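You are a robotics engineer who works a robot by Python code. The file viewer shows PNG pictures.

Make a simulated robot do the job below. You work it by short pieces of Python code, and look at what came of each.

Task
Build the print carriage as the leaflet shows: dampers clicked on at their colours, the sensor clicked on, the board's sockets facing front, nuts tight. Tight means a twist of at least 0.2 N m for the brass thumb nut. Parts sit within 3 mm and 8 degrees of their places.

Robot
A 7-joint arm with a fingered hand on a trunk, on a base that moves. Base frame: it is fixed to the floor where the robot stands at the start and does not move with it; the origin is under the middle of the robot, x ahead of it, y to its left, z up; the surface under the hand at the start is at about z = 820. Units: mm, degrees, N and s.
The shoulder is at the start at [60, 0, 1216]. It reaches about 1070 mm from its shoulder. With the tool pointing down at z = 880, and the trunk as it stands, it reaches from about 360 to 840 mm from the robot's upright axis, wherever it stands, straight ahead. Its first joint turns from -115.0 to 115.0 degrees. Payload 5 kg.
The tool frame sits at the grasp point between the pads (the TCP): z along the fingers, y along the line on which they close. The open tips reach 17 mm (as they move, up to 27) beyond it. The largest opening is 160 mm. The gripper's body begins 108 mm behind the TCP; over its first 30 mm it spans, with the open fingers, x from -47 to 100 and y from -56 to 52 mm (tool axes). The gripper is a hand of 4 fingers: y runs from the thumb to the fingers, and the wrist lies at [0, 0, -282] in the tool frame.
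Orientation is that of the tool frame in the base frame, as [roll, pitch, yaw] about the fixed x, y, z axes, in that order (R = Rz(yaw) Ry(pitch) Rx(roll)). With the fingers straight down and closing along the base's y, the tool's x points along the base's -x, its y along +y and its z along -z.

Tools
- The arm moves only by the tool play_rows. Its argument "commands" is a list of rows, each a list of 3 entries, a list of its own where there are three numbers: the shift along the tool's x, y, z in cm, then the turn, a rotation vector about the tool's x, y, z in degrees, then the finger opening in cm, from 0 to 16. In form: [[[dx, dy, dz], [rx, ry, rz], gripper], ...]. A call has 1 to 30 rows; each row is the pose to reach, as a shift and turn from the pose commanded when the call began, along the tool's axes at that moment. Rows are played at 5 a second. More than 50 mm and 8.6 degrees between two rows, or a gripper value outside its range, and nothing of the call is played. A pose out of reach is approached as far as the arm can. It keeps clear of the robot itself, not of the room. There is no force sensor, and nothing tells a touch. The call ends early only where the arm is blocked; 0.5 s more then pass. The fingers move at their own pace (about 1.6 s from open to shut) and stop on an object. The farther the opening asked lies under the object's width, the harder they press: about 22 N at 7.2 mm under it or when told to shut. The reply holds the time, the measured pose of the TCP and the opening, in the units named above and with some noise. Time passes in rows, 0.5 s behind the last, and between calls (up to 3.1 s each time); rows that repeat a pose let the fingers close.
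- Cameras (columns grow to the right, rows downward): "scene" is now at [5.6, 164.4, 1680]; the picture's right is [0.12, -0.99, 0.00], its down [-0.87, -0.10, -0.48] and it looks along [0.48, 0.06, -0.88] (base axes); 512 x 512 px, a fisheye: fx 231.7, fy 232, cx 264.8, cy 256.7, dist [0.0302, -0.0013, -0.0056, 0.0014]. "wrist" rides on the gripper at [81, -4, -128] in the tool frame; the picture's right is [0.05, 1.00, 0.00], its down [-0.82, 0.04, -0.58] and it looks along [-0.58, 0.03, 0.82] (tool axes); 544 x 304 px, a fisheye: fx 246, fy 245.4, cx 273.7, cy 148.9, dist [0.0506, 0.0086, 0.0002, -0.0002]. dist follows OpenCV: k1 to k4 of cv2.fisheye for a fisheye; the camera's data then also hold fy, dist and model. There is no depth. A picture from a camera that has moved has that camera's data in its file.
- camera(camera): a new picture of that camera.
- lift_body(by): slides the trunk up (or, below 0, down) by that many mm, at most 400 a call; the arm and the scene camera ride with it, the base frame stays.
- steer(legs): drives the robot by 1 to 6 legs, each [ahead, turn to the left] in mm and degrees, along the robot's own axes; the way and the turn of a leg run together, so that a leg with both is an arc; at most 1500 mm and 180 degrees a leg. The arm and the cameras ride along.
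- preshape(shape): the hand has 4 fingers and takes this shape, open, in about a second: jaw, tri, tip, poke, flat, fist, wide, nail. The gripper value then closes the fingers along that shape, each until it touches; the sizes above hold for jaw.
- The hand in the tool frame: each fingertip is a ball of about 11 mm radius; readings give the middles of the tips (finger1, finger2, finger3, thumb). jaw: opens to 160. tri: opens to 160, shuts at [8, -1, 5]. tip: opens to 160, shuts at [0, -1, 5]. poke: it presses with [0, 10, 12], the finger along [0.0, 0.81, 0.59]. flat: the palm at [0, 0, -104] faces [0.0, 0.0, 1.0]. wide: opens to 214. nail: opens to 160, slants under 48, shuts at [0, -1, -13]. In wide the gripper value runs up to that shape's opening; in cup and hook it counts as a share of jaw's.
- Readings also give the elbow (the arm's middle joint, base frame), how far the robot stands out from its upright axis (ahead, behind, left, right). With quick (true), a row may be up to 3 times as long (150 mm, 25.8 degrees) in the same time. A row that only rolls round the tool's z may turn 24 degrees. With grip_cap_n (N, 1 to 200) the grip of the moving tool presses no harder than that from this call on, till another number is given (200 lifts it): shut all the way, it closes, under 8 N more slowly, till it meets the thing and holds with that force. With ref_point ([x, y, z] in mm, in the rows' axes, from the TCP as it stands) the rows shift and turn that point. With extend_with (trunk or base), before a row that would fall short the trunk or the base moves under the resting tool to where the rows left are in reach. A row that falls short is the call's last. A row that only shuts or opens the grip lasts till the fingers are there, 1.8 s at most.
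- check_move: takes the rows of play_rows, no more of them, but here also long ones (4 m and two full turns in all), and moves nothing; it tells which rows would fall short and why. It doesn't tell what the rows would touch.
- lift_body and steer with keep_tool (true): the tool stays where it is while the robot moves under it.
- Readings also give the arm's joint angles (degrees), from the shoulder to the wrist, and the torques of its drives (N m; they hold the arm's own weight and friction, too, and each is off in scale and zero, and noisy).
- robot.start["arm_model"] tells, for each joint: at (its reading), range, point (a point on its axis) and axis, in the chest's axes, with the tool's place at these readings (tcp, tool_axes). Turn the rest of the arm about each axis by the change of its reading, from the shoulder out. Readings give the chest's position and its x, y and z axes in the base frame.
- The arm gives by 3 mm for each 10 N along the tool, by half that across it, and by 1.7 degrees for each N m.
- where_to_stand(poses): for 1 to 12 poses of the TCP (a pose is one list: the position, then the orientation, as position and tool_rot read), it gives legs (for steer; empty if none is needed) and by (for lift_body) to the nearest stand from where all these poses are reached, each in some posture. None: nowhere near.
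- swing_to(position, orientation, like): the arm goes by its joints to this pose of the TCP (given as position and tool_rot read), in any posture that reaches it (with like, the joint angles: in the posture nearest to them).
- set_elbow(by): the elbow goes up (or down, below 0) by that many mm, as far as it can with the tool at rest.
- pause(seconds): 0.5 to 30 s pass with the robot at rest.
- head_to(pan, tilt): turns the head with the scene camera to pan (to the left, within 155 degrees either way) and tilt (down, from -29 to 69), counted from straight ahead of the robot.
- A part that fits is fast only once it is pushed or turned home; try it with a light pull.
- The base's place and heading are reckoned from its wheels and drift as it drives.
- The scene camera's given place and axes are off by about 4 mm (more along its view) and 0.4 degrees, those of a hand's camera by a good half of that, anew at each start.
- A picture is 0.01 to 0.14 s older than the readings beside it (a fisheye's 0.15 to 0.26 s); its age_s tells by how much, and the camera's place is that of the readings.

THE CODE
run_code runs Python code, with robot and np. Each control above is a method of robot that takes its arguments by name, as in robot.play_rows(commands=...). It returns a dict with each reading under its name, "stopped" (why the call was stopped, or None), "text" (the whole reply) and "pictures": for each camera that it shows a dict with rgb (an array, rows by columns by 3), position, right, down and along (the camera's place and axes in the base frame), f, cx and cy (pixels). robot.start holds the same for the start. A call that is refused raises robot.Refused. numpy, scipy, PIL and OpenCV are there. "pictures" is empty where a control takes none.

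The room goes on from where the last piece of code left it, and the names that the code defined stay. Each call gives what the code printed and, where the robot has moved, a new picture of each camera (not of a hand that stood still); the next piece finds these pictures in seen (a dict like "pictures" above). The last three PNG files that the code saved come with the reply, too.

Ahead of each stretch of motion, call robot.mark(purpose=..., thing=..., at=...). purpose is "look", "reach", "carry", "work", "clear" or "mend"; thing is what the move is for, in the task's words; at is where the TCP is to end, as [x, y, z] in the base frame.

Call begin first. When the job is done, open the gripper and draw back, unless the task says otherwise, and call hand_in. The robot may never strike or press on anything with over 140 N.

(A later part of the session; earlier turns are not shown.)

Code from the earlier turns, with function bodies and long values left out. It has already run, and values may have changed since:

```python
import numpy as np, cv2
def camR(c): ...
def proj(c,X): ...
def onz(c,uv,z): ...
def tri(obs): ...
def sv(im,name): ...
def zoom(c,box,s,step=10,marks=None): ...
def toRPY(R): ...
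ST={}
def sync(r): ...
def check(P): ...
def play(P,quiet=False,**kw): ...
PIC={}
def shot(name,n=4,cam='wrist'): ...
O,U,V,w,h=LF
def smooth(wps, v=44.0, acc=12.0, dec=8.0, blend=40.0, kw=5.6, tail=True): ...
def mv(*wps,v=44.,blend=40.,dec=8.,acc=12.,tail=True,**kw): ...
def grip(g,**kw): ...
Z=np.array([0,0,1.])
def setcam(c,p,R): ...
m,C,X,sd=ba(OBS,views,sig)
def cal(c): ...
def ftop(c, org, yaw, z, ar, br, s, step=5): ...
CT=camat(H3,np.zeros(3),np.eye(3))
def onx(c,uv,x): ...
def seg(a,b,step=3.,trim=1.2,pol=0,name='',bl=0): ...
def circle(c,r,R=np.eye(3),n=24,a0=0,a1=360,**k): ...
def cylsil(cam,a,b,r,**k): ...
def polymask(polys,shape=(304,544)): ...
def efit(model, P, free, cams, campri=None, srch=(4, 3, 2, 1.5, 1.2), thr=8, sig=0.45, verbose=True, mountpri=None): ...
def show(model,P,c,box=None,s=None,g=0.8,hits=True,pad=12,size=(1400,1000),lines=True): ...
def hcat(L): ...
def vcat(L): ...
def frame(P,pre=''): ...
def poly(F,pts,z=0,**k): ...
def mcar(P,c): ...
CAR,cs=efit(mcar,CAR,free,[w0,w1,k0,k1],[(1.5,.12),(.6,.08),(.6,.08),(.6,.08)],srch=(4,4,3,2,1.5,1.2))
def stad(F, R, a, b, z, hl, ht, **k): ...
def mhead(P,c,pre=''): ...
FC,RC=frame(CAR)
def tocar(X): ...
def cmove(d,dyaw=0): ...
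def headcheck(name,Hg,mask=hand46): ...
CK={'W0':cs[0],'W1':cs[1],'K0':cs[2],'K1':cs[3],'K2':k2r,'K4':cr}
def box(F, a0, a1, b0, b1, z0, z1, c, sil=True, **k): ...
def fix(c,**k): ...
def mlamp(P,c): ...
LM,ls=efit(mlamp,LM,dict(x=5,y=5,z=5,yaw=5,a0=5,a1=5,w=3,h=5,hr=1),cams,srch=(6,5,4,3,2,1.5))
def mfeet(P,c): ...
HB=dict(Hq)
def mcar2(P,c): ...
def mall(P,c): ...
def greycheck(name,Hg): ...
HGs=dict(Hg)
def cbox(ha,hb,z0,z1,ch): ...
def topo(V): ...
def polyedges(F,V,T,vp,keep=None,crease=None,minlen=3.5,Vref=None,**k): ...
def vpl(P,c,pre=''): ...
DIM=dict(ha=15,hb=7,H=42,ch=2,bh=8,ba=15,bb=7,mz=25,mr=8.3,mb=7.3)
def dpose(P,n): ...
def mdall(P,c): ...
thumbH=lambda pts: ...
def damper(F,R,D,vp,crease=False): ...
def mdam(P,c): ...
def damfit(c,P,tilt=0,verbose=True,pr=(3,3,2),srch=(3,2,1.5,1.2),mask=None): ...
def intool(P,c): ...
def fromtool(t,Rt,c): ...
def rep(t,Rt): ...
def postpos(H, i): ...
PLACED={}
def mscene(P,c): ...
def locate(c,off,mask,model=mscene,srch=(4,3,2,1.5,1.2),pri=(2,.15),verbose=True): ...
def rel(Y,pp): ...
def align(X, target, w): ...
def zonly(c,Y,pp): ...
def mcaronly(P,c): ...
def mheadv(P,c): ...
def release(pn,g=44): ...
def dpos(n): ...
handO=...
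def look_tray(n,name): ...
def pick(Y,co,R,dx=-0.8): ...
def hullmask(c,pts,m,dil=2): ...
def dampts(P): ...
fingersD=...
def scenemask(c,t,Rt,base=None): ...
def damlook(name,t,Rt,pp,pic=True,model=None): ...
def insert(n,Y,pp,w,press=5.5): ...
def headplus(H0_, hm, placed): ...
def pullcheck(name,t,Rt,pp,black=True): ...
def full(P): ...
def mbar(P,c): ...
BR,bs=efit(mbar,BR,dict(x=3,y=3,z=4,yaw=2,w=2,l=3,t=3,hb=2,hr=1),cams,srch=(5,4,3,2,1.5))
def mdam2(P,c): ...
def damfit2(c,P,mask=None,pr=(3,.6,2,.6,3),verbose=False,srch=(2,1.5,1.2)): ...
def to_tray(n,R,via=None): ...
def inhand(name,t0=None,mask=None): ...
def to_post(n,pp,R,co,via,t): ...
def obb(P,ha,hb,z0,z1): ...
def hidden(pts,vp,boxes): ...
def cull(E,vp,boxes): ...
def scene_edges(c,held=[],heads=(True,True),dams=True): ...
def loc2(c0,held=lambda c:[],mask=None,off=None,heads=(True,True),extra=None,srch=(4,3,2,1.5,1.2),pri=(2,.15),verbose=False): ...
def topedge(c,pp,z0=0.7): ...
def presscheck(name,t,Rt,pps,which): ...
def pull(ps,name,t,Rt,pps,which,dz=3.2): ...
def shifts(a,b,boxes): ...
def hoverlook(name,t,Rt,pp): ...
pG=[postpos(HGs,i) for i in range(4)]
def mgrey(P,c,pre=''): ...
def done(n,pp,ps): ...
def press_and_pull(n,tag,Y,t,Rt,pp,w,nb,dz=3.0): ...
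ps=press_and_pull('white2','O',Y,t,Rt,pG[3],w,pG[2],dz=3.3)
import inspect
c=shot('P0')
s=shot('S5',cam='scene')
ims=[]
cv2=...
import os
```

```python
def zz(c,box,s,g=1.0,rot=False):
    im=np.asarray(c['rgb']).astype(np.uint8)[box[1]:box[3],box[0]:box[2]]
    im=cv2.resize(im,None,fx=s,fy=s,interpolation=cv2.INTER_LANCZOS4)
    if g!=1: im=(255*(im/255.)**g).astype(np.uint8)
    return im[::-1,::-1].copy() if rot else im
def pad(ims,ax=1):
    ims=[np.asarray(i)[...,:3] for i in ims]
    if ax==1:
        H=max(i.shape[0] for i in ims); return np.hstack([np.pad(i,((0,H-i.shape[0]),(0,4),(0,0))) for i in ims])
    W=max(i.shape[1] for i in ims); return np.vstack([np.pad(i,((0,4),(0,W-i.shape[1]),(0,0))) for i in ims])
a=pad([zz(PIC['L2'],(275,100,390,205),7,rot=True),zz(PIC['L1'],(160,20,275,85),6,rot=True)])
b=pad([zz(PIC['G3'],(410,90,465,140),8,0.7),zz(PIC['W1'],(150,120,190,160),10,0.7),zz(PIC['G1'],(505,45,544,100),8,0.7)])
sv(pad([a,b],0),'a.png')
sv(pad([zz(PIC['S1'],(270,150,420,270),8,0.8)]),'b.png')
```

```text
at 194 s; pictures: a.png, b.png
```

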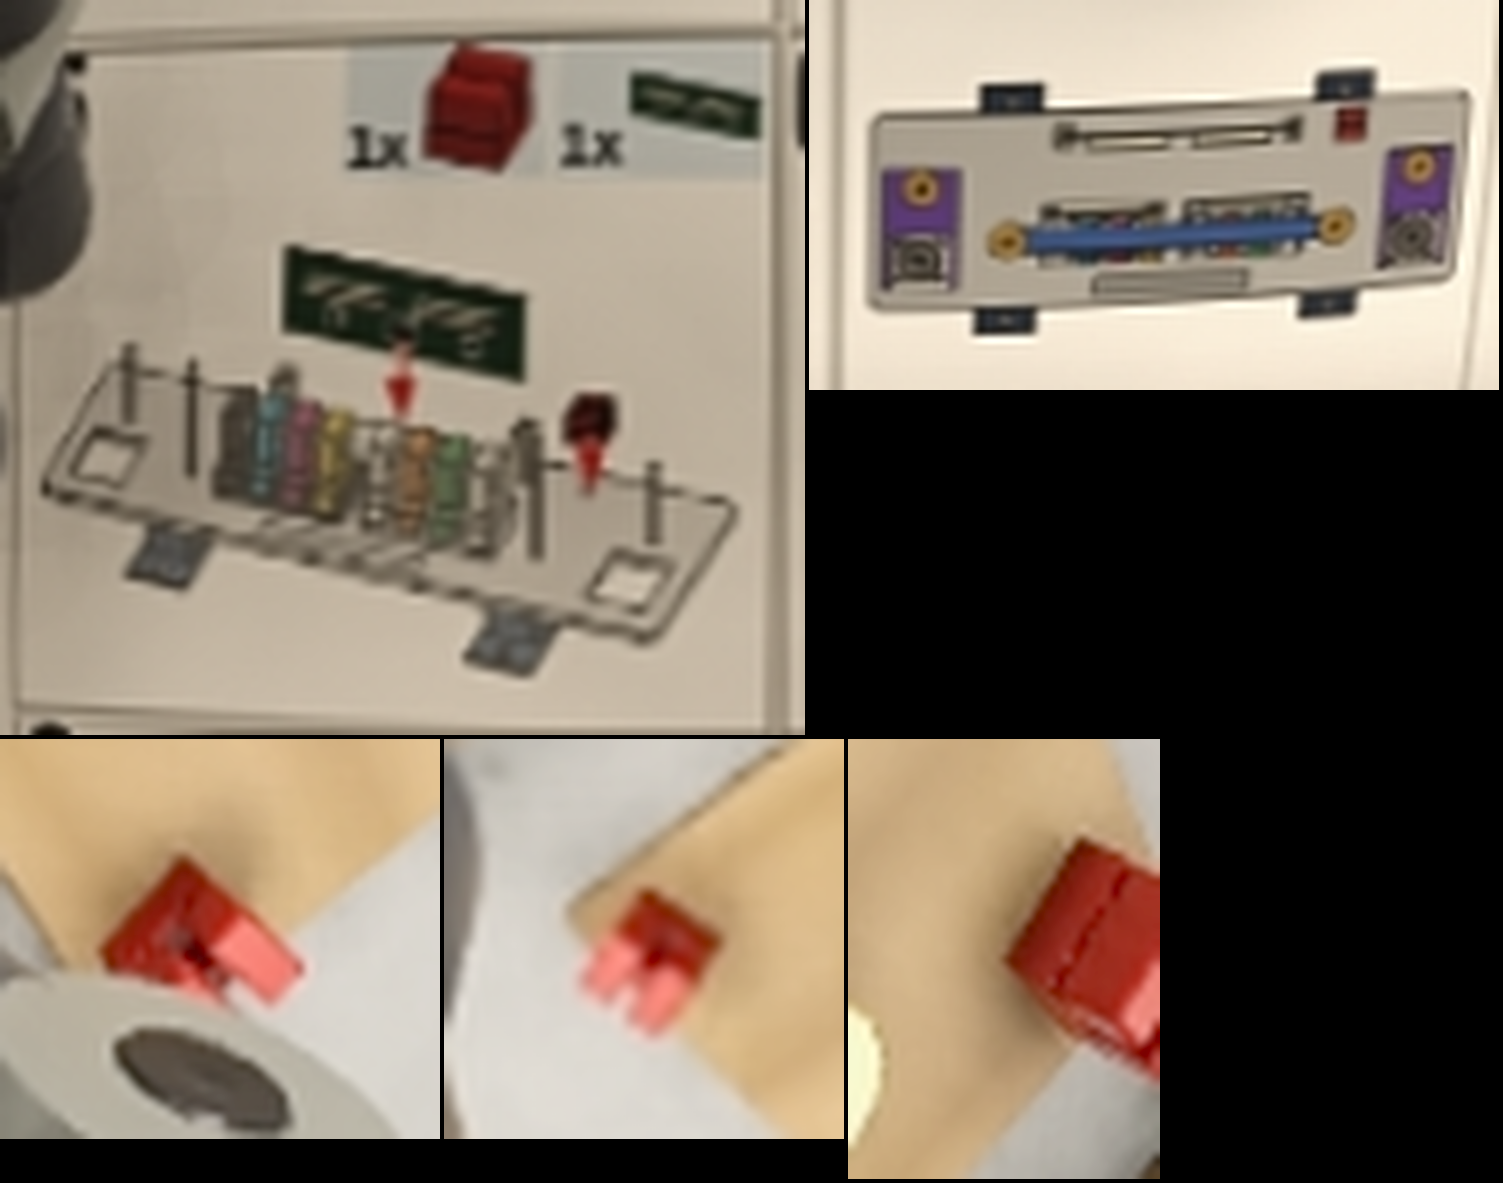

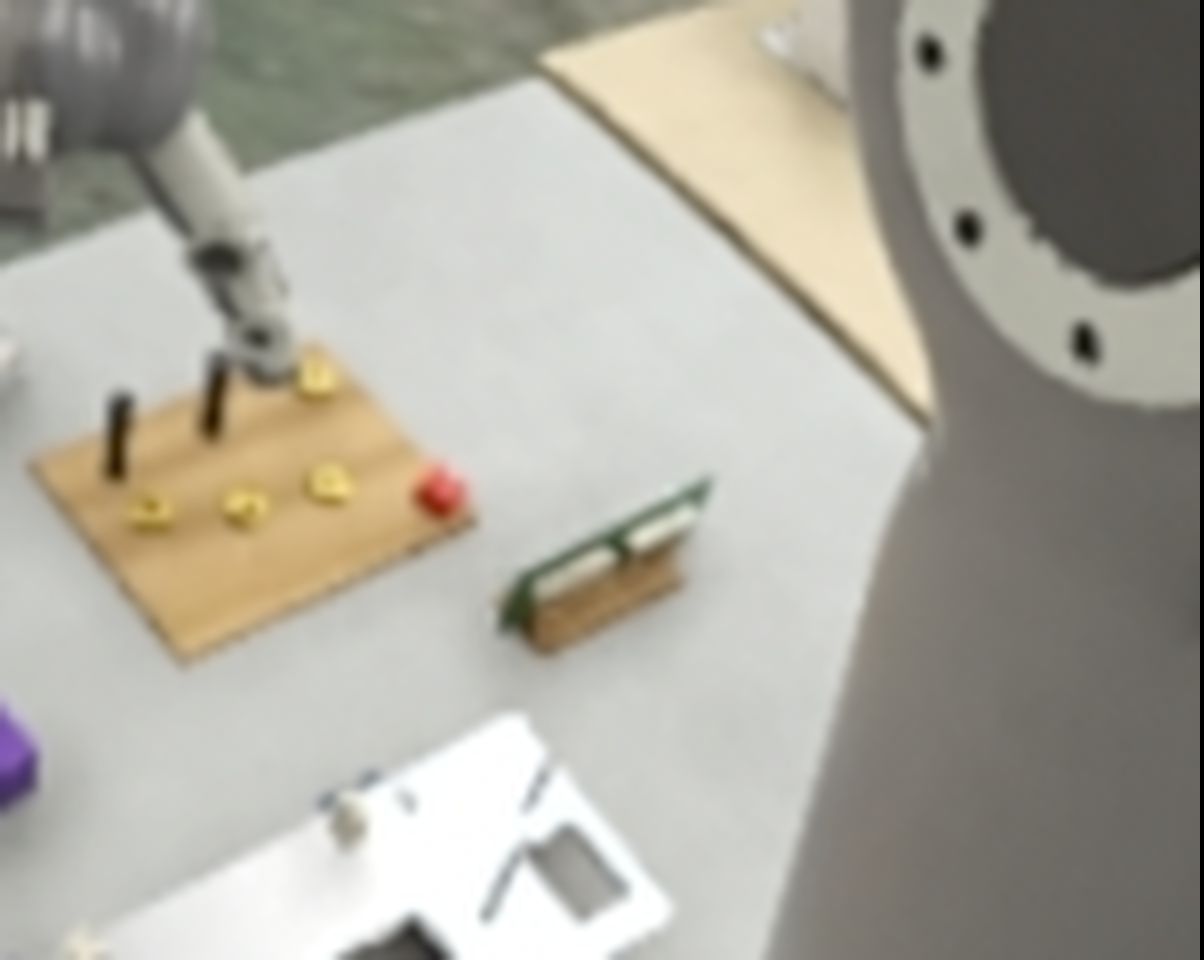

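```python
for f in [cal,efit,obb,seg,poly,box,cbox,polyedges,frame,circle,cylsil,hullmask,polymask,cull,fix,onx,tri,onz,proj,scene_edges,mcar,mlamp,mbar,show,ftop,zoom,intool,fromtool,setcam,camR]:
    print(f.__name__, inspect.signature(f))
print(CAR); print(LM); print(BR); print(CT)
cams={}
for n in ['P0','O0','O1','O2','O3','N1','N2','N3','G0','K1','K2','K4','G3','G4']:
    c=cal(PIC[n]); u=proj(c,FC(72,-122,5)); print(n,np.round(u,1),np.round(tocar(c['position']),0),PIC[n]['g'])
```

```text
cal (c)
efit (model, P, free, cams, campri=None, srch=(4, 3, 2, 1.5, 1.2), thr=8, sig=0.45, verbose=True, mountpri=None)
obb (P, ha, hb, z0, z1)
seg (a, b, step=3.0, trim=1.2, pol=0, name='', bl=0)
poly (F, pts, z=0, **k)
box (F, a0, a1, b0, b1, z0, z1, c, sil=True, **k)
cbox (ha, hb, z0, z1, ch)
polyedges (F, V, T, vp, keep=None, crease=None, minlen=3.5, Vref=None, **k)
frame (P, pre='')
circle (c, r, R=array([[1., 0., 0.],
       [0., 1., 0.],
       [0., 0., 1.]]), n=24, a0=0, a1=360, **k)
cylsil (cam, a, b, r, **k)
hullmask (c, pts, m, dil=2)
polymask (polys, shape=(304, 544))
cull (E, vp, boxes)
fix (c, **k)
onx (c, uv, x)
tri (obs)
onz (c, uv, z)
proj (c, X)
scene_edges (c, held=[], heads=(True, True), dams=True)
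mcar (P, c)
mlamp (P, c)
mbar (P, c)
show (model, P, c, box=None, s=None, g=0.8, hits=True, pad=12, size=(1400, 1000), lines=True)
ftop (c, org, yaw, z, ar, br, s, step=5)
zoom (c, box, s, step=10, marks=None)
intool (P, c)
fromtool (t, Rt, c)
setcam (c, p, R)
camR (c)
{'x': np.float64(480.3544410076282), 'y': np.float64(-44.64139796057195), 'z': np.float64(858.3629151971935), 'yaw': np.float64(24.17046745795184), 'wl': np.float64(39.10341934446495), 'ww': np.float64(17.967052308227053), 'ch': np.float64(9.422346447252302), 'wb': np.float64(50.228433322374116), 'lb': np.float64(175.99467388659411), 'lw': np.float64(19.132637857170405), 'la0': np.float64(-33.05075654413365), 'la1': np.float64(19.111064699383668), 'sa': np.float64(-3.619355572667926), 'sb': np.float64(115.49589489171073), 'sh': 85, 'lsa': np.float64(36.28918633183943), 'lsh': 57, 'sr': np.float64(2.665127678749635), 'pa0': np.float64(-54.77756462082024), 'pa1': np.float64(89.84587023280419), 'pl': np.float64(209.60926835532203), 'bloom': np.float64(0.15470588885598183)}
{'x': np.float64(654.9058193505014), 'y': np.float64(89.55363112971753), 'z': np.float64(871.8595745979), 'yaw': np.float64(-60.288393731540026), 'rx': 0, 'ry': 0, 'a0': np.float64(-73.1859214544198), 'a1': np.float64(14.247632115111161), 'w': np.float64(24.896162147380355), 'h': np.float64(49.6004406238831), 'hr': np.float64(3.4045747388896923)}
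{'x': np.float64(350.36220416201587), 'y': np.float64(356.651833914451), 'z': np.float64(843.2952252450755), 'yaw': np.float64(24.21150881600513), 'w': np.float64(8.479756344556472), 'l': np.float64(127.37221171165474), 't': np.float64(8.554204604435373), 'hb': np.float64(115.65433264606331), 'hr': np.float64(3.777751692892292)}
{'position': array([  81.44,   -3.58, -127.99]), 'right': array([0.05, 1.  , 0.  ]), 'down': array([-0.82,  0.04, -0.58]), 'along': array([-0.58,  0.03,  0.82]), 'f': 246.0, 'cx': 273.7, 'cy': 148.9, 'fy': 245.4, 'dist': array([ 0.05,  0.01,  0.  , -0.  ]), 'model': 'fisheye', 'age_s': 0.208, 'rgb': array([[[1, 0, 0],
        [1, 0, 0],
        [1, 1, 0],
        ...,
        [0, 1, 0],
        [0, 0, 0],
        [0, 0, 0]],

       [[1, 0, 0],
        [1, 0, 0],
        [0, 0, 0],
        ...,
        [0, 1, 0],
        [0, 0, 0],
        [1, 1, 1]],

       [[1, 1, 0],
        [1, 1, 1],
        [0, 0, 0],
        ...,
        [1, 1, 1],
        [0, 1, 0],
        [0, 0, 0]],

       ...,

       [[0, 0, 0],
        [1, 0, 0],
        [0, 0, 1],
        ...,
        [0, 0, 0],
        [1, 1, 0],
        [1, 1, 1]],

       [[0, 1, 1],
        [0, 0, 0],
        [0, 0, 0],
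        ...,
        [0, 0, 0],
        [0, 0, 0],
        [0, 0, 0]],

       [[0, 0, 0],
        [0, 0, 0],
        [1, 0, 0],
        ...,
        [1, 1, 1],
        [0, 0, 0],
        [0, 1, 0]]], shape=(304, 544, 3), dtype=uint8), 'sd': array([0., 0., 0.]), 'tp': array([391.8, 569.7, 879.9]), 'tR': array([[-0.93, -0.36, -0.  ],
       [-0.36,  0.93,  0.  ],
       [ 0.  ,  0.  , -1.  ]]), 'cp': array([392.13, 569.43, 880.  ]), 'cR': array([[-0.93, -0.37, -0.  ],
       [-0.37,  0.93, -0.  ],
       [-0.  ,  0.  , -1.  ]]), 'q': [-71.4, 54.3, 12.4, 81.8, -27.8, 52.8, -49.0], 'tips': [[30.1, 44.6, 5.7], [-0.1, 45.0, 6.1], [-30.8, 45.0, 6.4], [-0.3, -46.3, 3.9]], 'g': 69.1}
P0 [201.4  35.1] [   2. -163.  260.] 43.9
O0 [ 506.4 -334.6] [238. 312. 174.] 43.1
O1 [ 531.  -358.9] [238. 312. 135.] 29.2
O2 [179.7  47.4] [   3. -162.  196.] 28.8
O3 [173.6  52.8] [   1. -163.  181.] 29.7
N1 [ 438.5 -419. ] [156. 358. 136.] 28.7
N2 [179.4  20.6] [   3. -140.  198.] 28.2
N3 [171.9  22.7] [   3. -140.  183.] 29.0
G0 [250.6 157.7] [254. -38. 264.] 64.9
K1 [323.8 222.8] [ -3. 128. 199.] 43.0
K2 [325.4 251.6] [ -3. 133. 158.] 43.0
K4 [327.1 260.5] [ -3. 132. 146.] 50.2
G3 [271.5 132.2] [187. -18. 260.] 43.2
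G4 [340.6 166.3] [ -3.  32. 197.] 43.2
at 194 s; pictures: none, as the robot has not moved
```

```python
cP0=loc2(cal(PIC['P0']),mask=handO,verbose=True)
print(cP0['position']-cal(PIC['P0'])['position'],cP0['n'])
sv(show(lambda P,c:cP0['E'],CAR,cP0,box=(150,0,350,260),s=4),'a.png')
ims=[]
for n in ['P0','O2','O3','O4','N2','N3','N4','M2','M3','M4']:
    c=cal(PIC[n]); u=proj(c,FC(72,-122,5)).astype(int)
    if u[1]>0:
        y0=max(0,u[1]-14)
        im=zz(c,(u[0]-20,y0,u[0]+14,y0+28),12); cv2.putText(im,n,(5,25),0,0.9,(255,0,0),2); ims.append(im)
print(len(ims))
sv(pad([pad(ims[i:i+3]) for i in range(0,len(ims),3)],0),'b.png')
```

```text
| n 714 med 0.27
   cam 0  [-1.69 -0.02 -2.27  0.13  0.24  0.14]
[-0.77 -2.62 -3.39] 714
7
at 194 s; pictures: a.png, b.png
```

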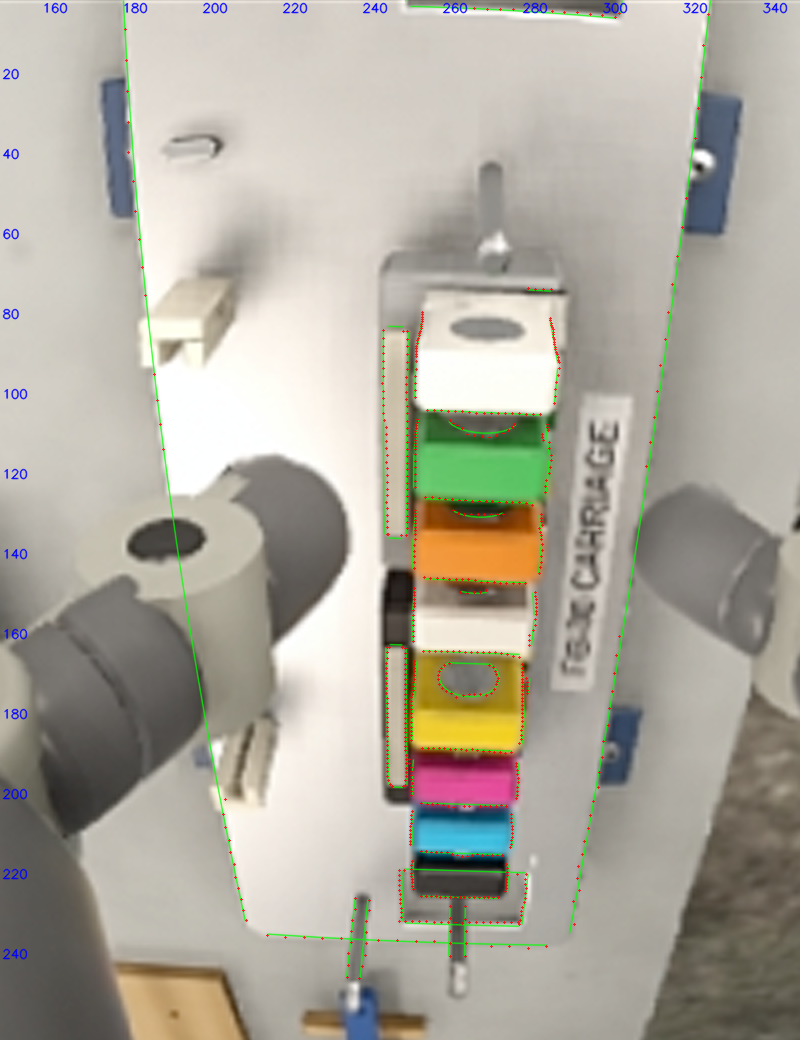

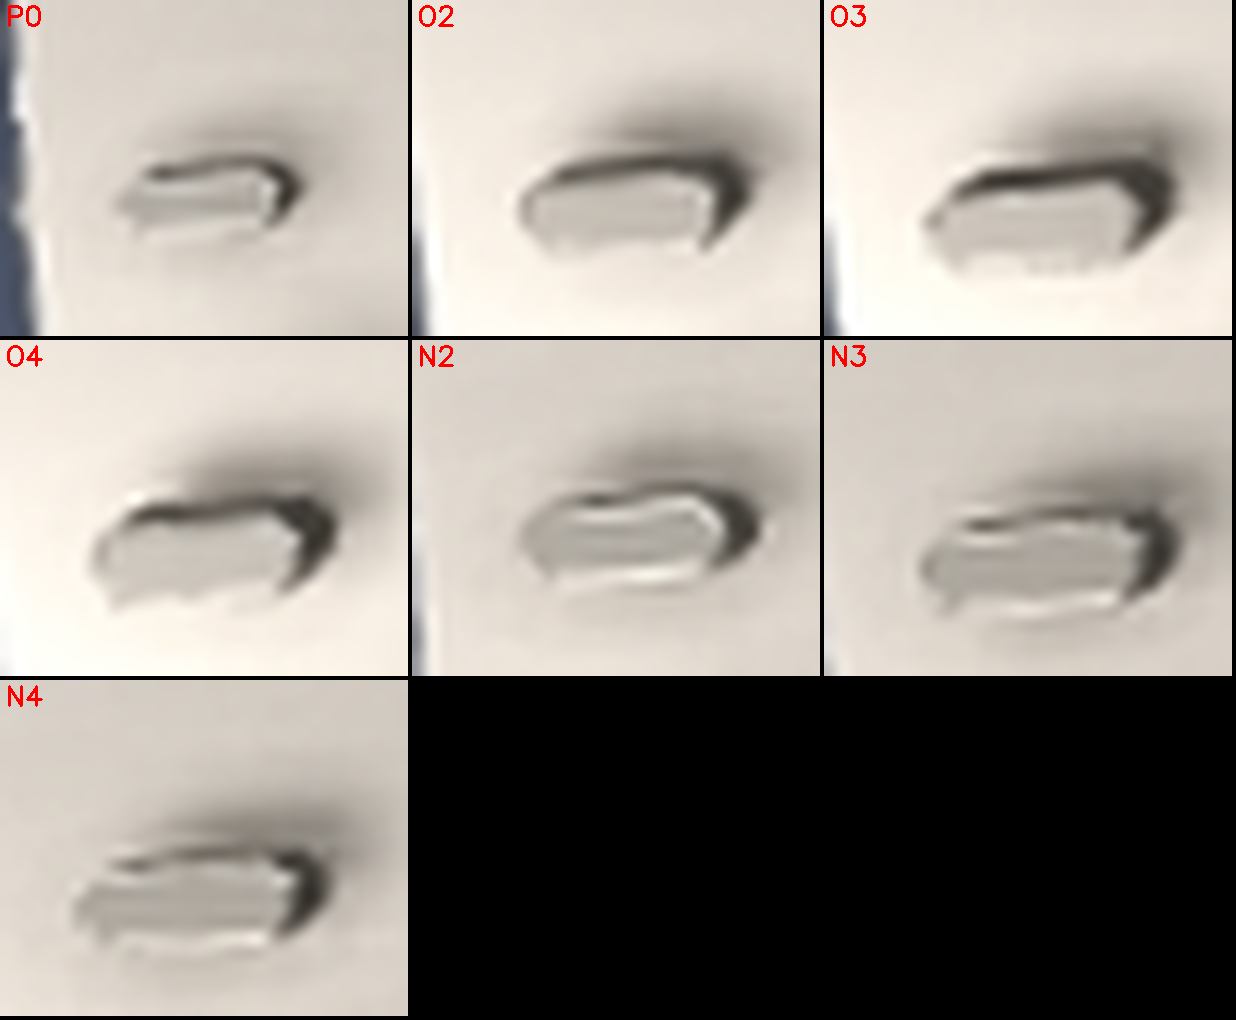

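```python
print({k:round(float(v),2) for k,v in HB.items()}); print({k:round(float(v),2) for k,v in HGs.items()}); print(DIM)
for n in ['K1','K2','K4']: print(n, np.round(tocar(CK[n]['position']),1))
ims=[]
for n in ['K0','K1','K2','K4','G0','G3','D5','D6','E2','E3','F2','I2','I3','J2','J3','M2','M3','W1']:
    c=CK[n] if n in CK else cal(PIC[n]); u=proj(c,FC(75,-120,5)).astype(int)
    if 0<u[1]<290 and 20<u[0]<520:
        y0=max(0,u[1]-12)
        im=zz(c,(u[0]-15,y0,u[0]+15,y0+24),12); cv2.putText(im,n+str(np.round(tocar(c['position'])).astype(int)),(5,25),0,0.7,(255,0,0),2); ims.append(im)
sv(pad([pad(ims[i:i+4]) for i in range(0,len(ims),4)],0),'b.png')
```

```text
{'x': 460.16, 'y': 0.95, 'z': 881.39, 'yaw': 24.23, 'rx': 0.16, 'ry': 0.05, 'pitch': 22.0, 'fw': 8.3, 'fa': -12.94, 'ff': -23.5, 'pa': -4.18, 'ph': 7.08, 'phl': 7.0, 'pht': 2.54, 's0': 14.75, 's1': 20.9, 'sl': 30.96, 'sz': 1.95, 'hw': 22.96, 'hl': 44.19, 'hh': 19.04, 'bloom': -0.04}
{'x': 501.11, 'y': -90.18, 'z': 881.16, 'yaw': 24.14, 'rx': -0.19, 'ry': 0.08, 'iw': 6.6, 'ia': -14.66, 'bloom': 0.07}
{'ha': 14.9, 'hb': 6.95, 'H': 42, 'ch': 2, 'bh': 8, 'ba': 15, 'bb': 7, 'mz': 26, 'mr': 8.25, 'mb': 7.3}
K1 [ -3.7 127.3 198.9]
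K2 [ -3.6 131.9 157.8]
K4 [ -3.5 131.7 144.4]
at 194 s; pictures: b.png
```

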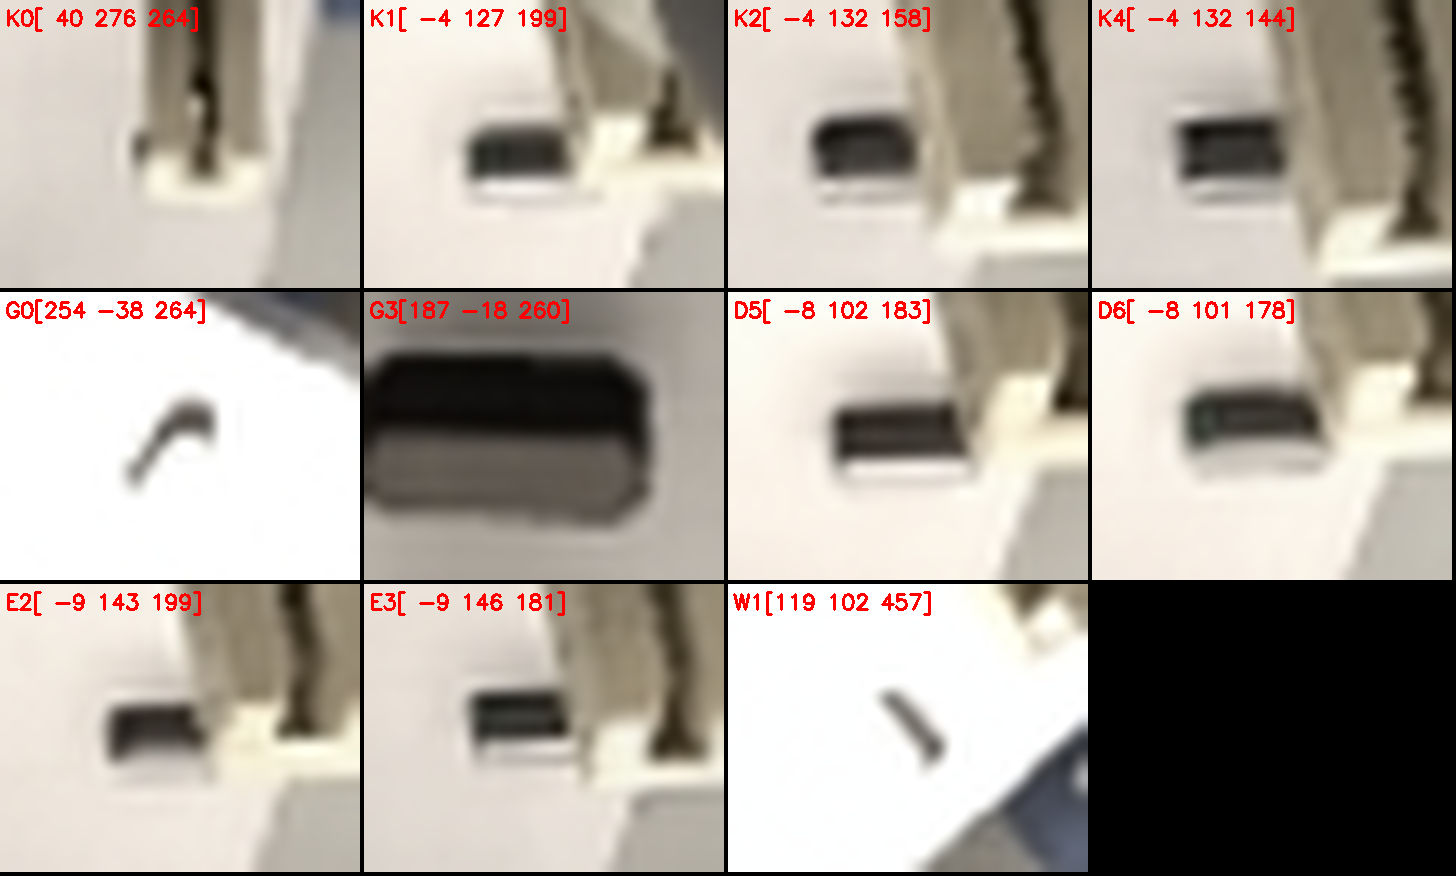

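```python
print(list(PLACED.keys()))
PL0=dict(PLACED)
def withplaced(keys,fn):
    PLACED.clear(); PLACED.update({k:PL0[k] for k in keys})
    try: return fn()
    finally: PLACED.clear(); PLACED.update(PL0)
ks=list(PL0.keys())
cO2=withplaced(ks[:-1],lambda:loc2(cal(PIC['O2']),mask=fingersD))
cO3=withplaced(ks[:-1],lambda:loc2(cal(PIC['O3']),mask=fingersD))
cN2=withplaced(ks[:-2],lambda:loc2(cal(PIC['N2']),mask=fingersD))
cN3=withplaced(ks[:-2],lambda:loc2(cal(PIC['N3']),mask=fingersD))
V,T=cbox(7,2.54,0,7,1.5); print(np.round(V,1),T)
F=frame(dict(x=1,y=2,z=3,yaw=0)); print(F, type(F))
E=seg(np.zeros(3),np.array([10.,0,0])); print(E[:2])
print(obb(dict(x=1,y=2,z=3,yaw=0),1,2,3,4))
```

```text
['yellow', 'cyan', 'magenta', 'black', 'white1', 'orange', 'green', 'white2']
Traceback (most recent call last):
  File "code102", line 12, in <module>
    V,T=cbox(7,2.54,0,7,1.5); print(np.round(V,1),T)
    ^^^
ValueError: too many values to unpack (expected 2)
at 194 s; pictures: none, as the robot has not moved
```

```python
o=cbox(7,2.54,0,7,1.5); print(type(o),len(o)); print(np.round(o,1) if isinstance(o,np.ndarray) else o)
F=frame(dict(x=1,y=2,z=3,yaw=0)); print(F, type(F))
E=seg(np.zeros(3),np.array([10.,0,0])); print(E[:2])
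print(obb(dict(x=1,y=2,z=3,yaw=0),1,2,3,4))
import dis
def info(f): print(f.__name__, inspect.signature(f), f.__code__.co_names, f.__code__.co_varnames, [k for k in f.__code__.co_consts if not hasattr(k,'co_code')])
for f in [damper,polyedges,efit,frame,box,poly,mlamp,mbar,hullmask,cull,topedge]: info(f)
```

```text
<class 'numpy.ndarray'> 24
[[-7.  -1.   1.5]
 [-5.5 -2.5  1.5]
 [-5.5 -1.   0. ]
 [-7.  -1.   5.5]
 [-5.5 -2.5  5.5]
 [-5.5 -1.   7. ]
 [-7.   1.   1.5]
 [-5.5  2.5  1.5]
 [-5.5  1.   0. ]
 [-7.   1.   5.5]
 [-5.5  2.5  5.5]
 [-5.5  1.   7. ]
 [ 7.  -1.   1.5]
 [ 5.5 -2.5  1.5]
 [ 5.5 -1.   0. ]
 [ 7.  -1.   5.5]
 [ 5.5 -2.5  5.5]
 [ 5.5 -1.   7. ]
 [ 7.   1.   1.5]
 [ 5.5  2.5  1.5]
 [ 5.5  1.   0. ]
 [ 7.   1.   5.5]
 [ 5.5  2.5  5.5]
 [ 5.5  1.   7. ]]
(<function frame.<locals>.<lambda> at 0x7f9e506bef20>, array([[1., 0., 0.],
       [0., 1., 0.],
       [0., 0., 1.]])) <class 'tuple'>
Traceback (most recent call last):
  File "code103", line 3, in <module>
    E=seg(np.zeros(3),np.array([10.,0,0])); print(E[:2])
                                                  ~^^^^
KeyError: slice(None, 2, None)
at 194 s; pictures: none, as the robot has not moved
```

```python
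print(seg(np.zeros(3),np.array([10.,0,0])))
print(obb(dict(x=1,y=2,z=3,yaw=0),1,2,3,4))
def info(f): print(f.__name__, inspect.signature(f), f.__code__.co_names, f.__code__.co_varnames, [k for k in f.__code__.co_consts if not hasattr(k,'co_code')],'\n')
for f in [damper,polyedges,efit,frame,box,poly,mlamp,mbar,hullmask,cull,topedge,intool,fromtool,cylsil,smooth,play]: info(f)
import linecache
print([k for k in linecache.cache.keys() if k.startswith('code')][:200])
```

```text
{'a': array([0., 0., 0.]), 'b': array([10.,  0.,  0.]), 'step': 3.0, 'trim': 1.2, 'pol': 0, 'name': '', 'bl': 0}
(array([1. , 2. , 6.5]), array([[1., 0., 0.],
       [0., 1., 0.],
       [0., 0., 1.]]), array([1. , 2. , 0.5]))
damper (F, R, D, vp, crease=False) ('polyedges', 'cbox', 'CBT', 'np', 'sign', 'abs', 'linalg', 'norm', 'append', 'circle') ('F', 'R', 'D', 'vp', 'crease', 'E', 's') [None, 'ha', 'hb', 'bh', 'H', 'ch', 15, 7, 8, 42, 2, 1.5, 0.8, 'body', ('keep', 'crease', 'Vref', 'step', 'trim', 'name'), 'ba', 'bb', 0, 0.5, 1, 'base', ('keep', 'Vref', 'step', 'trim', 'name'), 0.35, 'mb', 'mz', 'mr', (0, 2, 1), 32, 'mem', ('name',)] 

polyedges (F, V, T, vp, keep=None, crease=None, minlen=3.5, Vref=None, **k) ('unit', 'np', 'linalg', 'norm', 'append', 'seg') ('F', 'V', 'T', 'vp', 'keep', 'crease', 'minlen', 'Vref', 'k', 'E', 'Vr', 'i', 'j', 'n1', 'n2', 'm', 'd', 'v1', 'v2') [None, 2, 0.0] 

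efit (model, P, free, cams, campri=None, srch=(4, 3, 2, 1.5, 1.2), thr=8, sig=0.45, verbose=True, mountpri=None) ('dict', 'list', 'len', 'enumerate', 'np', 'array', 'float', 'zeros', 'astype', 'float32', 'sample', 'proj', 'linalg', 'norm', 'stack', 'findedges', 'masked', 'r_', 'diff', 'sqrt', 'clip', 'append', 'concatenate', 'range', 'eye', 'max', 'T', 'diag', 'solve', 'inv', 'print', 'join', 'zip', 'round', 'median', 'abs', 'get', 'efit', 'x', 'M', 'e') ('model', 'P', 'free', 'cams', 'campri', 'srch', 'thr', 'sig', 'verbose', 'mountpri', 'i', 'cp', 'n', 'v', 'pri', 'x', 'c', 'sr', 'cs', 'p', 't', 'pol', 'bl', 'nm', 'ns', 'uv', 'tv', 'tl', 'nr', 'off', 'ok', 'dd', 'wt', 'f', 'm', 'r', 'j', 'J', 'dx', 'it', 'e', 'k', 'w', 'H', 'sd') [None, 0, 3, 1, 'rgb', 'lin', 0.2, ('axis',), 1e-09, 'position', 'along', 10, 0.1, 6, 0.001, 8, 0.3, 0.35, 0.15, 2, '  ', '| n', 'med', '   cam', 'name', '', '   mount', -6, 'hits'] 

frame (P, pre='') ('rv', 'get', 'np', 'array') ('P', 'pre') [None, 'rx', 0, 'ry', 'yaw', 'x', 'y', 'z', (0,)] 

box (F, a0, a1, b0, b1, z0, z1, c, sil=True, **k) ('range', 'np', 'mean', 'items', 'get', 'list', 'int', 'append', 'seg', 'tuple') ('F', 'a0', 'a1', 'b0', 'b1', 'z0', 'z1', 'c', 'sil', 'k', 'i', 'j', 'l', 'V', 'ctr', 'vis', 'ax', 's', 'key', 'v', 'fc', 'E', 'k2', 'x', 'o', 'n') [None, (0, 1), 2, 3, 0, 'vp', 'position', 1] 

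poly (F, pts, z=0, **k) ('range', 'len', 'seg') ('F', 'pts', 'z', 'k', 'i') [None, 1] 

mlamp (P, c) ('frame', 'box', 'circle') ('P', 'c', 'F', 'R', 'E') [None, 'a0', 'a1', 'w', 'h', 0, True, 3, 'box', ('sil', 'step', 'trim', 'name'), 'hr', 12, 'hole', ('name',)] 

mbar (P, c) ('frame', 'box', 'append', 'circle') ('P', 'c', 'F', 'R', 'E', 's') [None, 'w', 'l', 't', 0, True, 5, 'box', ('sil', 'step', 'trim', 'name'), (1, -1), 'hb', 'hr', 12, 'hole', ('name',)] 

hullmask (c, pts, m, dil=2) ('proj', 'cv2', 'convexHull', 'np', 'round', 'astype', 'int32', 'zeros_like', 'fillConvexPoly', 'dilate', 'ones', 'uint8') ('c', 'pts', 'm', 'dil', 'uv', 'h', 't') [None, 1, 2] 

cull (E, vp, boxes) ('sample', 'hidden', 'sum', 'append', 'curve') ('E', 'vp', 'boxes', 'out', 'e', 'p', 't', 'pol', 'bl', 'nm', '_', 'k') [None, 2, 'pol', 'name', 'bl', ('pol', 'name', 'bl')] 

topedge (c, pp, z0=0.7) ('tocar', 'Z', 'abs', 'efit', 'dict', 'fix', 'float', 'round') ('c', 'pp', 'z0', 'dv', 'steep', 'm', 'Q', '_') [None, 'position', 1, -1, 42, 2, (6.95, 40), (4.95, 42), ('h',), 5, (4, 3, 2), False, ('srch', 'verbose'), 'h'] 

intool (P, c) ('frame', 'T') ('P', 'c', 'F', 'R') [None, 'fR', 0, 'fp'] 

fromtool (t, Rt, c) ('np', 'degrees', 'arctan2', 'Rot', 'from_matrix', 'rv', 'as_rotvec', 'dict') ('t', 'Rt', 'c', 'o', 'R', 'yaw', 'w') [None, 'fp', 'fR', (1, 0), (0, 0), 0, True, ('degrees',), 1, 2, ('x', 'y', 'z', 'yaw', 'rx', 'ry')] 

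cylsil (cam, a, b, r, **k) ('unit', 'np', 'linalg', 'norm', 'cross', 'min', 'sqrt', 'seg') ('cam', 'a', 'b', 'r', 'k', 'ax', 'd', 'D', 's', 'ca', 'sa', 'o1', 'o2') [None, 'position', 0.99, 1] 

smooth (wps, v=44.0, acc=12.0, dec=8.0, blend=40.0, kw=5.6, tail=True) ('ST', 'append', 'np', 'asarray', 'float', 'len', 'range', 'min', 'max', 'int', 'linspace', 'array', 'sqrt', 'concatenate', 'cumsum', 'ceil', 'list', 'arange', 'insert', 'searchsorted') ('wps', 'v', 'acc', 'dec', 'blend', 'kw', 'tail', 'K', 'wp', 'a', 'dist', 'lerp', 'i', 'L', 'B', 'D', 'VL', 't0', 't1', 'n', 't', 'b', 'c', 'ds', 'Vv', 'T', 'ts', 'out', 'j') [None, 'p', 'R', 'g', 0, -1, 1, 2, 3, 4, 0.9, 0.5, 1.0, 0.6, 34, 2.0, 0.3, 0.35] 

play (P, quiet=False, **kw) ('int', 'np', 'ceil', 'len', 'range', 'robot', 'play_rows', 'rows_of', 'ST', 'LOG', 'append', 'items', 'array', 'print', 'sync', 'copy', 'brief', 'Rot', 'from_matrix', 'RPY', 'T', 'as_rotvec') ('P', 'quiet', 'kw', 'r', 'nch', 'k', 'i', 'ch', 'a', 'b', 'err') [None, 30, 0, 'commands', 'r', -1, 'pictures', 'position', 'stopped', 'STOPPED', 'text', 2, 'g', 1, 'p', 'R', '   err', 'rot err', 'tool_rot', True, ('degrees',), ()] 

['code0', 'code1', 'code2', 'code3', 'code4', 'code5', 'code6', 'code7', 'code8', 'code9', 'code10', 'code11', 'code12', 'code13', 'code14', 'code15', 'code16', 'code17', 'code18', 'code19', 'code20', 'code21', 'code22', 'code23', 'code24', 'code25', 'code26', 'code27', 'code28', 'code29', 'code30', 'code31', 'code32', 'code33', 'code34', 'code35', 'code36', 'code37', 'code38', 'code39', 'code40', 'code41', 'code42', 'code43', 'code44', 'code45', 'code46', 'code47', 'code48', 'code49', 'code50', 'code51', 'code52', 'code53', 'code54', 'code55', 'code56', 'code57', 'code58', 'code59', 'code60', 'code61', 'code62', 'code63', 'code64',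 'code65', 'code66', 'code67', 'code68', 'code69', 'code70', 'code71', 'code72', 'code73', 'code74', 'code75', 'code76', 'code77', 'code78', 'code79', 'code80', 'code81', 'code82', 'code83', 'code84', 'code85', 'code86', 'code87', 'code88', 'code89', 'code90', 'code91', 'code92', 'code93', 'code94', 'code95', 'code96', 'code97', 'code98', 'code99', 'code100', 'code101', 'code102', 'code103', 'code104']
at 194 s; pictures: none, as the robot has not moved
```

```python
import re
def src(name):
    out=None
    for i in range(0,400):
        k='code%d'%i
        if k not in linecache.cache: continue
        L=linecache.cache[k][2]
        for j,l in enumerate(L):
            if l.startswith('def %s('%name):
                e=j+1
                while e<len(L) and (L[e].startswith(' ') or not L[e].strip()): e+=1
                out=''.join(x if x.endswith('\n') else x+'\n' for x in L[j:e])
    print(out)
for n in ['damper','polyedges','efit','frame','box','mlamp','topedge','intool','fromtool','smooth','play','mv','grip','sync','cal','shot','show','ftop','fix','scene_edges','mcar','check']: src(n)
```

```text
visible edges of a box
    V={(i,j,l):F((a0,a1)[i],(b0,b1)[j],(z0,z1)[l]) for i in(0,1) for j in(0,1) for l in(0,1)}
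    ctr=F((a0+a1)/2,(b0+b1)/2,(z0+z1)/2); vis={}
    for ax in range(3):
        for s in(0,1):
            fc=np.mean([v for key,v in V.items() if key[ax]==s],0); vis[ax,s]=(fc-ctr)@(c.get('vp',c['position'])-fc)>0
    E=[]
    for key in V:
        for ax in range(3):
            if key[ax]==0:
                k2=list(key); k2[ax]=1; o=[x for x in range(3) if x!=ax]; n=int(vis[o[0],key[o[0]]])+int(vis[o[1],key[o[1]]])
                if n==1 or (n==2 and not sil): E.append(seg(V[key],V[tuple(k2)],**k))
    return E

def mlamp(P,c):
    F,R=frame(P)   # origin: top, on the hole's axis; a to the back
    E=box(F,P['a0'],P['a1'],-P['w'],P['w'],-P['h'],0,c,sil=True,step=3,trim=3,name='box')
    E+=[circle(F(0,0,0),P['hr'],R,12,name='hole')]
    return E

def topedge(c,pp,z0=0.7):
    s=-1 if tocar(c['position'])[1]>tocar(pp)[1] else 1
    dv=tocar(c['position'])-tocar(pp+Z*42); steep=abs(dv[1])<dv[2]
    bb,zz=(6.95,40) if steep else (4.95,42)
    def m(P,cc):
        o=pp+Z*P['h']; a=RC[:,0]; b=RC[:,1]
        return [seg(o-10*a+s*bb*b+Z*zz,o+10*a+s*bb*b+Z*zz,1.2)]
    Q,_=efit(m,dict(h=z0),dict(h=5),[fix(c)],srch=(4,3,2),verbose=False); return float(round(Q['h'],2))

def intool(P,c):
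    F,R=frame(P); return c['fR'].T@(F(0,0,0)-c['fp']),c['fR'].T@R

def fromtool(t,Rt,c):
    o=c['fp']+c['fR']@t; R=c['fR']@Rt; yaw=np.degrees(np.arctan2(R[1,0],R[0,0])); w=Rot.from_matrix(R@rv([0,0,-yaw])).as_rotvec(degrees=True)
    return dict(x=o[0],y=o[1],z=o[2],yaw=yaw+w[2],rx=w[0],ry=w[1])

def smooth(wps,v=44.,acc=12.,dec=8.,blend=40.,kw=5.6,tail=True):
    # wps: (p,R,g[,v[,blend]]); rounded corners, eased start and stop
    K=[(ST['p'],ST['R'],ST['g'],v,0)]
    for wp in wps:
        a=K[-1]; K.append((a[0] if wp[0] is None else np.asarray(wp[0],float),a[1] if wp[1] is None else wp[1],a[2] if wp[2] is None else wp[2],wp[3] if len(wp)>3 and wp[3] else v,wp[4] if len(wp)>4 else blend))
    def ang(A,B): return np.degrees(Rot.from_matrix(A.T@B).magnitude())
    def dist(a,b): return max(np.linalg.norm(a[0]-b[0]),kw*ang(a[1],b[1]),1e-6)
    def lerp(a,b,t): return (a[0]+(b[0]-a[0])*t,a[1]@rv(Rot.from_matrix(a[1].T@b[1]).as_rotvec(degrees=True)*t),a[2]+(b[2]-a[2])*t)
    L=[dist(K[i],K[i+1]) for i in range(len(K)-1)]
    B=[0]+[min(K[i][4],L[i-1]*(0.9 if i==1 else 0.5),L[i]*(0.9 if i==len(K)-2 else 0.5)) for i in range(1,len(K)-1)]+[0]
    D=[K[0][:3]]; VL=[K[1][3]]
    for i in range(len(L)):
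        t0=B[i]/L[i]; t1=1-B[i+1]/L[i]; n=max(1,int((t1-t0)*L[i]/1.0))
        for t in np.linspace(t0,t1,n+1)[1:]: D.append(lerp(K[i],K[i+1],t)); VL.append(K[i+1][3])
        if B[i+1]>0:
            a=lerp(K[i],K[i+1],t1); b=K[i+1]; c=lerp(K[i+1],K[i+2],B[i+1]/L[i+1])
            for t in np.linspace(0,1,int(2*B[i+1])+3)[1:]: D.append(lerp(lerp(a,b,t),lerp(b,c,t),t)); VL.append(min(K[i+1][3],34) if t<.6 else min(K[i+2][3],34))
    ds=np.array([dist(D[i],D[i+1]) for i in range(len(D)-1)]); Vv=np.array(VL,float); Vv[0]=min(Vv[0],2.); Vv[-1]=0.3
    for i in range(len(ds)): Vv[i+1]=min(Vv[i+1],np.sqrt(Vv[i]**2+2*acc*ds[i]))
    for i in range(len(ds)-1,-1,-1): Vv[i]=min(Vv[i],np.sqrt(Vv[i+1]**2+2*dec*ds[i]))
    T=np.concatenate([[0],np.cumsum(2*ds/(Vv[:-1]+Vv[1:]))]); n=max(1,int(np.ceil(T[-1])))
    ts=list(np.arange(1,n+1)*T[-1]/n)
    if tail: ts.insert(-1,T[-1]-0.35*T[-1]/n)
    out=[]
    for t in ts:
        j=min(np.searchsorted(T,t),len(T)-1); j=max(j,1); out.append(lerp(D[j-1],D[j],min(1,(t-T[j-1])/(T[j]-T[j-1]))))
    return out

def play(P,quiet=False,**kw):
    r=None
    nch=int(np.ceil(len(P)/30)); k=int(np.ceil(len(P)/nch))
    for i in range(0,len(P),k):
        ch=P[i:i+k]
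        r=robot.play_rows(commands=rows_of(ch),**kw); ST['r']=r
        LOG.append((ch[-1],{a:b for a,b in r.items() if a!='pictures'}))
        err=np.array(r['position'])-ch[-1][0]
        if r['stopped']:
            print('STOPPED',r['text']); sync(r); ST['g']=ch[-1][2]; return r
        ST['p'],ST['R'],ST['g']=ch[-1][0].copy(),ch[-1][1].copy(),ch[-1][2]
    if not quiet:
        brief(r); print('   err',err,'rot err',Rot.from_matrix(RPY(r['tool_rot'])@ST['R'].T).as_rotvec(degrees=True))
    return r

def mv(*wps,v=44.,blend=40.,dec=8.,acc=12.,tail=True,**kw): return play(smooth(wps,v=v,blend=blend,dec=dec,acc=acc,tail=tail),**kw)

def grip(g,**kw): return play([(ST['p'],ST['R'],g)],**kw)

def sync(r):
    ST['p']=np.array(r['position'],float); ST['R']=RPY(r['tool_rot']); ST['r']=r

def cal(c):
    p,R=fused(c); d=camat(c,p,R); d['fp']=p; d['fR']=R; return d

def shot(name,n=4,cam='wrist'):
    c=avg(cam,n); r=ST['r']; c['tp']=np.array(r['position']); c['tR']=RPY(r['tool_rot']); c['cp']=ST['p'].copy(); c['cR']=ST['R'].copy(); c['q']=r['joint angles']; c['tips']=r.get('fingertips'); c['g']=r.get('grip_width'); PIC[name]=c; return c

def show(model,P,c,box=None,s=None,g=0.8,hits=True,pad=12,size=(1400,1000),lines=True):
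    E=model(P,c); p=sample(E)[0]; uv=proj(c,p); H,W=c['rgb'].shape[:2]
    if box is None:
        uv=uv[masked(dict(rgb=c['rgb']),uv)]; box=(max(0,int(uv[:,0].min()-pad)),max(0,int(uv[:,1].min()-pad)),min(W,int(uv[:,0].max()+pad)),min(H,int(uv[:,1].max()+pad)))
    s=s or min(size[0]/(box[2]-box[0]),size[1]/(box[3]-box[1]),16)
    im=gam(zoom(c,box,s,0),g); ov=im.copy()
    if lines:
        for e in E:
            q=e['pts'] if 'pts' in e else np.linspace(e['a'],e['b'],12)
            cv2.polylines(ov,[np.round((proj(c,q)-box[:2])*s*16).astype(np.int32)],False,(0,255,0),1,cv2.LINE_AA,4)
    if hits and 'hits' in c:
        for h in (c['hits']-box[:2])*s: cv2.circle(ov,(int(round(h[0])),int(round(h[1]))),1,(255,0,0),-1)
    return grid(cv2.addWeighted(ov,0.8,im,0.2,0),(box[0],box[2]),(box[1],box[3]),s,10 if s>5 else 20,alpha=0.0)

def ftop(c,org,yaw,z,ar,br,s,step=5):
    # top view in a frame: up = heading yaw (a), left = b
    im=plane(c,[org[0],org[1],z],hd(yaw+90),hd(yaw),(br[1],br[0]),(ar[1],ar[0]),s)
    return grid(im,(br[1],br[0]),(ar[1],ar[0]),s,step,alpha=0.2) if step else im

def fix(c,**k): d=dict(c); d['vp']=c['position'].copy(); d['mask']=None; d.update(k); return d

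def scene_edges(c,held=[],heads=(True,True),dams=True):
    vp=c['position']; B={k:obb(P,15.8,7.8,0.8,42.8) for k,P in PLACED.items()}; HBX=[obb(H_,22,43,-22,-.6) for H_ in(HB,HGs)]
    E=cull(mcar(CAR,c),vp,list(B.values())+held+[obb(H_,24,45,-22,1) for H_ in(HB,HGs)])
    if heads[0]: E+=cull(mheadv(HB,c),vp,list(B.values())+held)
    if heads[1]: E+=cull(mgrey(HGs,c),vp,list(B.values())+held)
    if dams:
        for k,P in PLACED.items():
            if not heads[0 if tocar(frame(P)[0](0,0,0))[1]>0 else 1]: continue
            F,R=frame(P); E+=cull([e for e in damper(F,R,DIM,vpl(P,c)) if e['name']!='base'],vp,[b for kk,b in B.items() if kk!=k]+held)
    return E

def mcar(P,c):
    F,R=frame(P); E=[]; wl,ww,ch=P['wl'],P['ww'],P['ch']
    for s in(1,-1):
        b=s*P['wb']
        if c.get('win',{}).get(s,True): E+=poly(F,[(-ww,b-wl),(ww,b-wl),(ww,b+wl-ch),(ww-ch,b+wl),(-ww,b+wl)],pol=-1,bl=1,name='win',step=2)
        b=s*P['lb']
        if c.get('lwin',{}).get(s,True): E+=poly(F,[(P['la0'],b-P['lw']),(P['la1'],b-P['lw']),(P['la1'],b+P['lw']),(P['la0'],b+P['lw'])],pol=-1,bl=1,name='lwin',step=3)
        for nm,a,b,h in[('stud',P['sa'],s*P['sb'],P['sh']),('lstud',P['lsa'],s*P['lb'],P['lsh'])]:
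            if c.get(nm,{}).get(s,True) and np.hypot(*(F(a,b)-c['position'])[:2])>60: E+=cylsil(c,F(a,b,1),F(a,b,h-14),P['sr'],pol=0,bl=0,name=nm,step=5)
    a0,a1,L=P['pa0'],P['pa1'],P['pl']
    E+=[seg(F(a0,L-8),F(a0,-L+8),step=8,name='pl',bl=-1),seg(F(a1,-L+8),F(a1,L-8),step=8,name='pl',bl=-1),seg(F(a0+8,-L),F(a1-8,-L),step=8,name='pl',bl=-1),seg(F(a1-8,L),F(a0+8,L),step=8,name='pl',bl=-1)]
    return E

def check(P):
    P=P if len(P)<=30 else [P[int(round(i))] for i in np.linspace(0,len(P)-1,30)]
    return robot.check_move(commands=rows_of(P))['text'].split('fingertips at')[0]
at 194 s; pictures: none, as the robot has not moved
```

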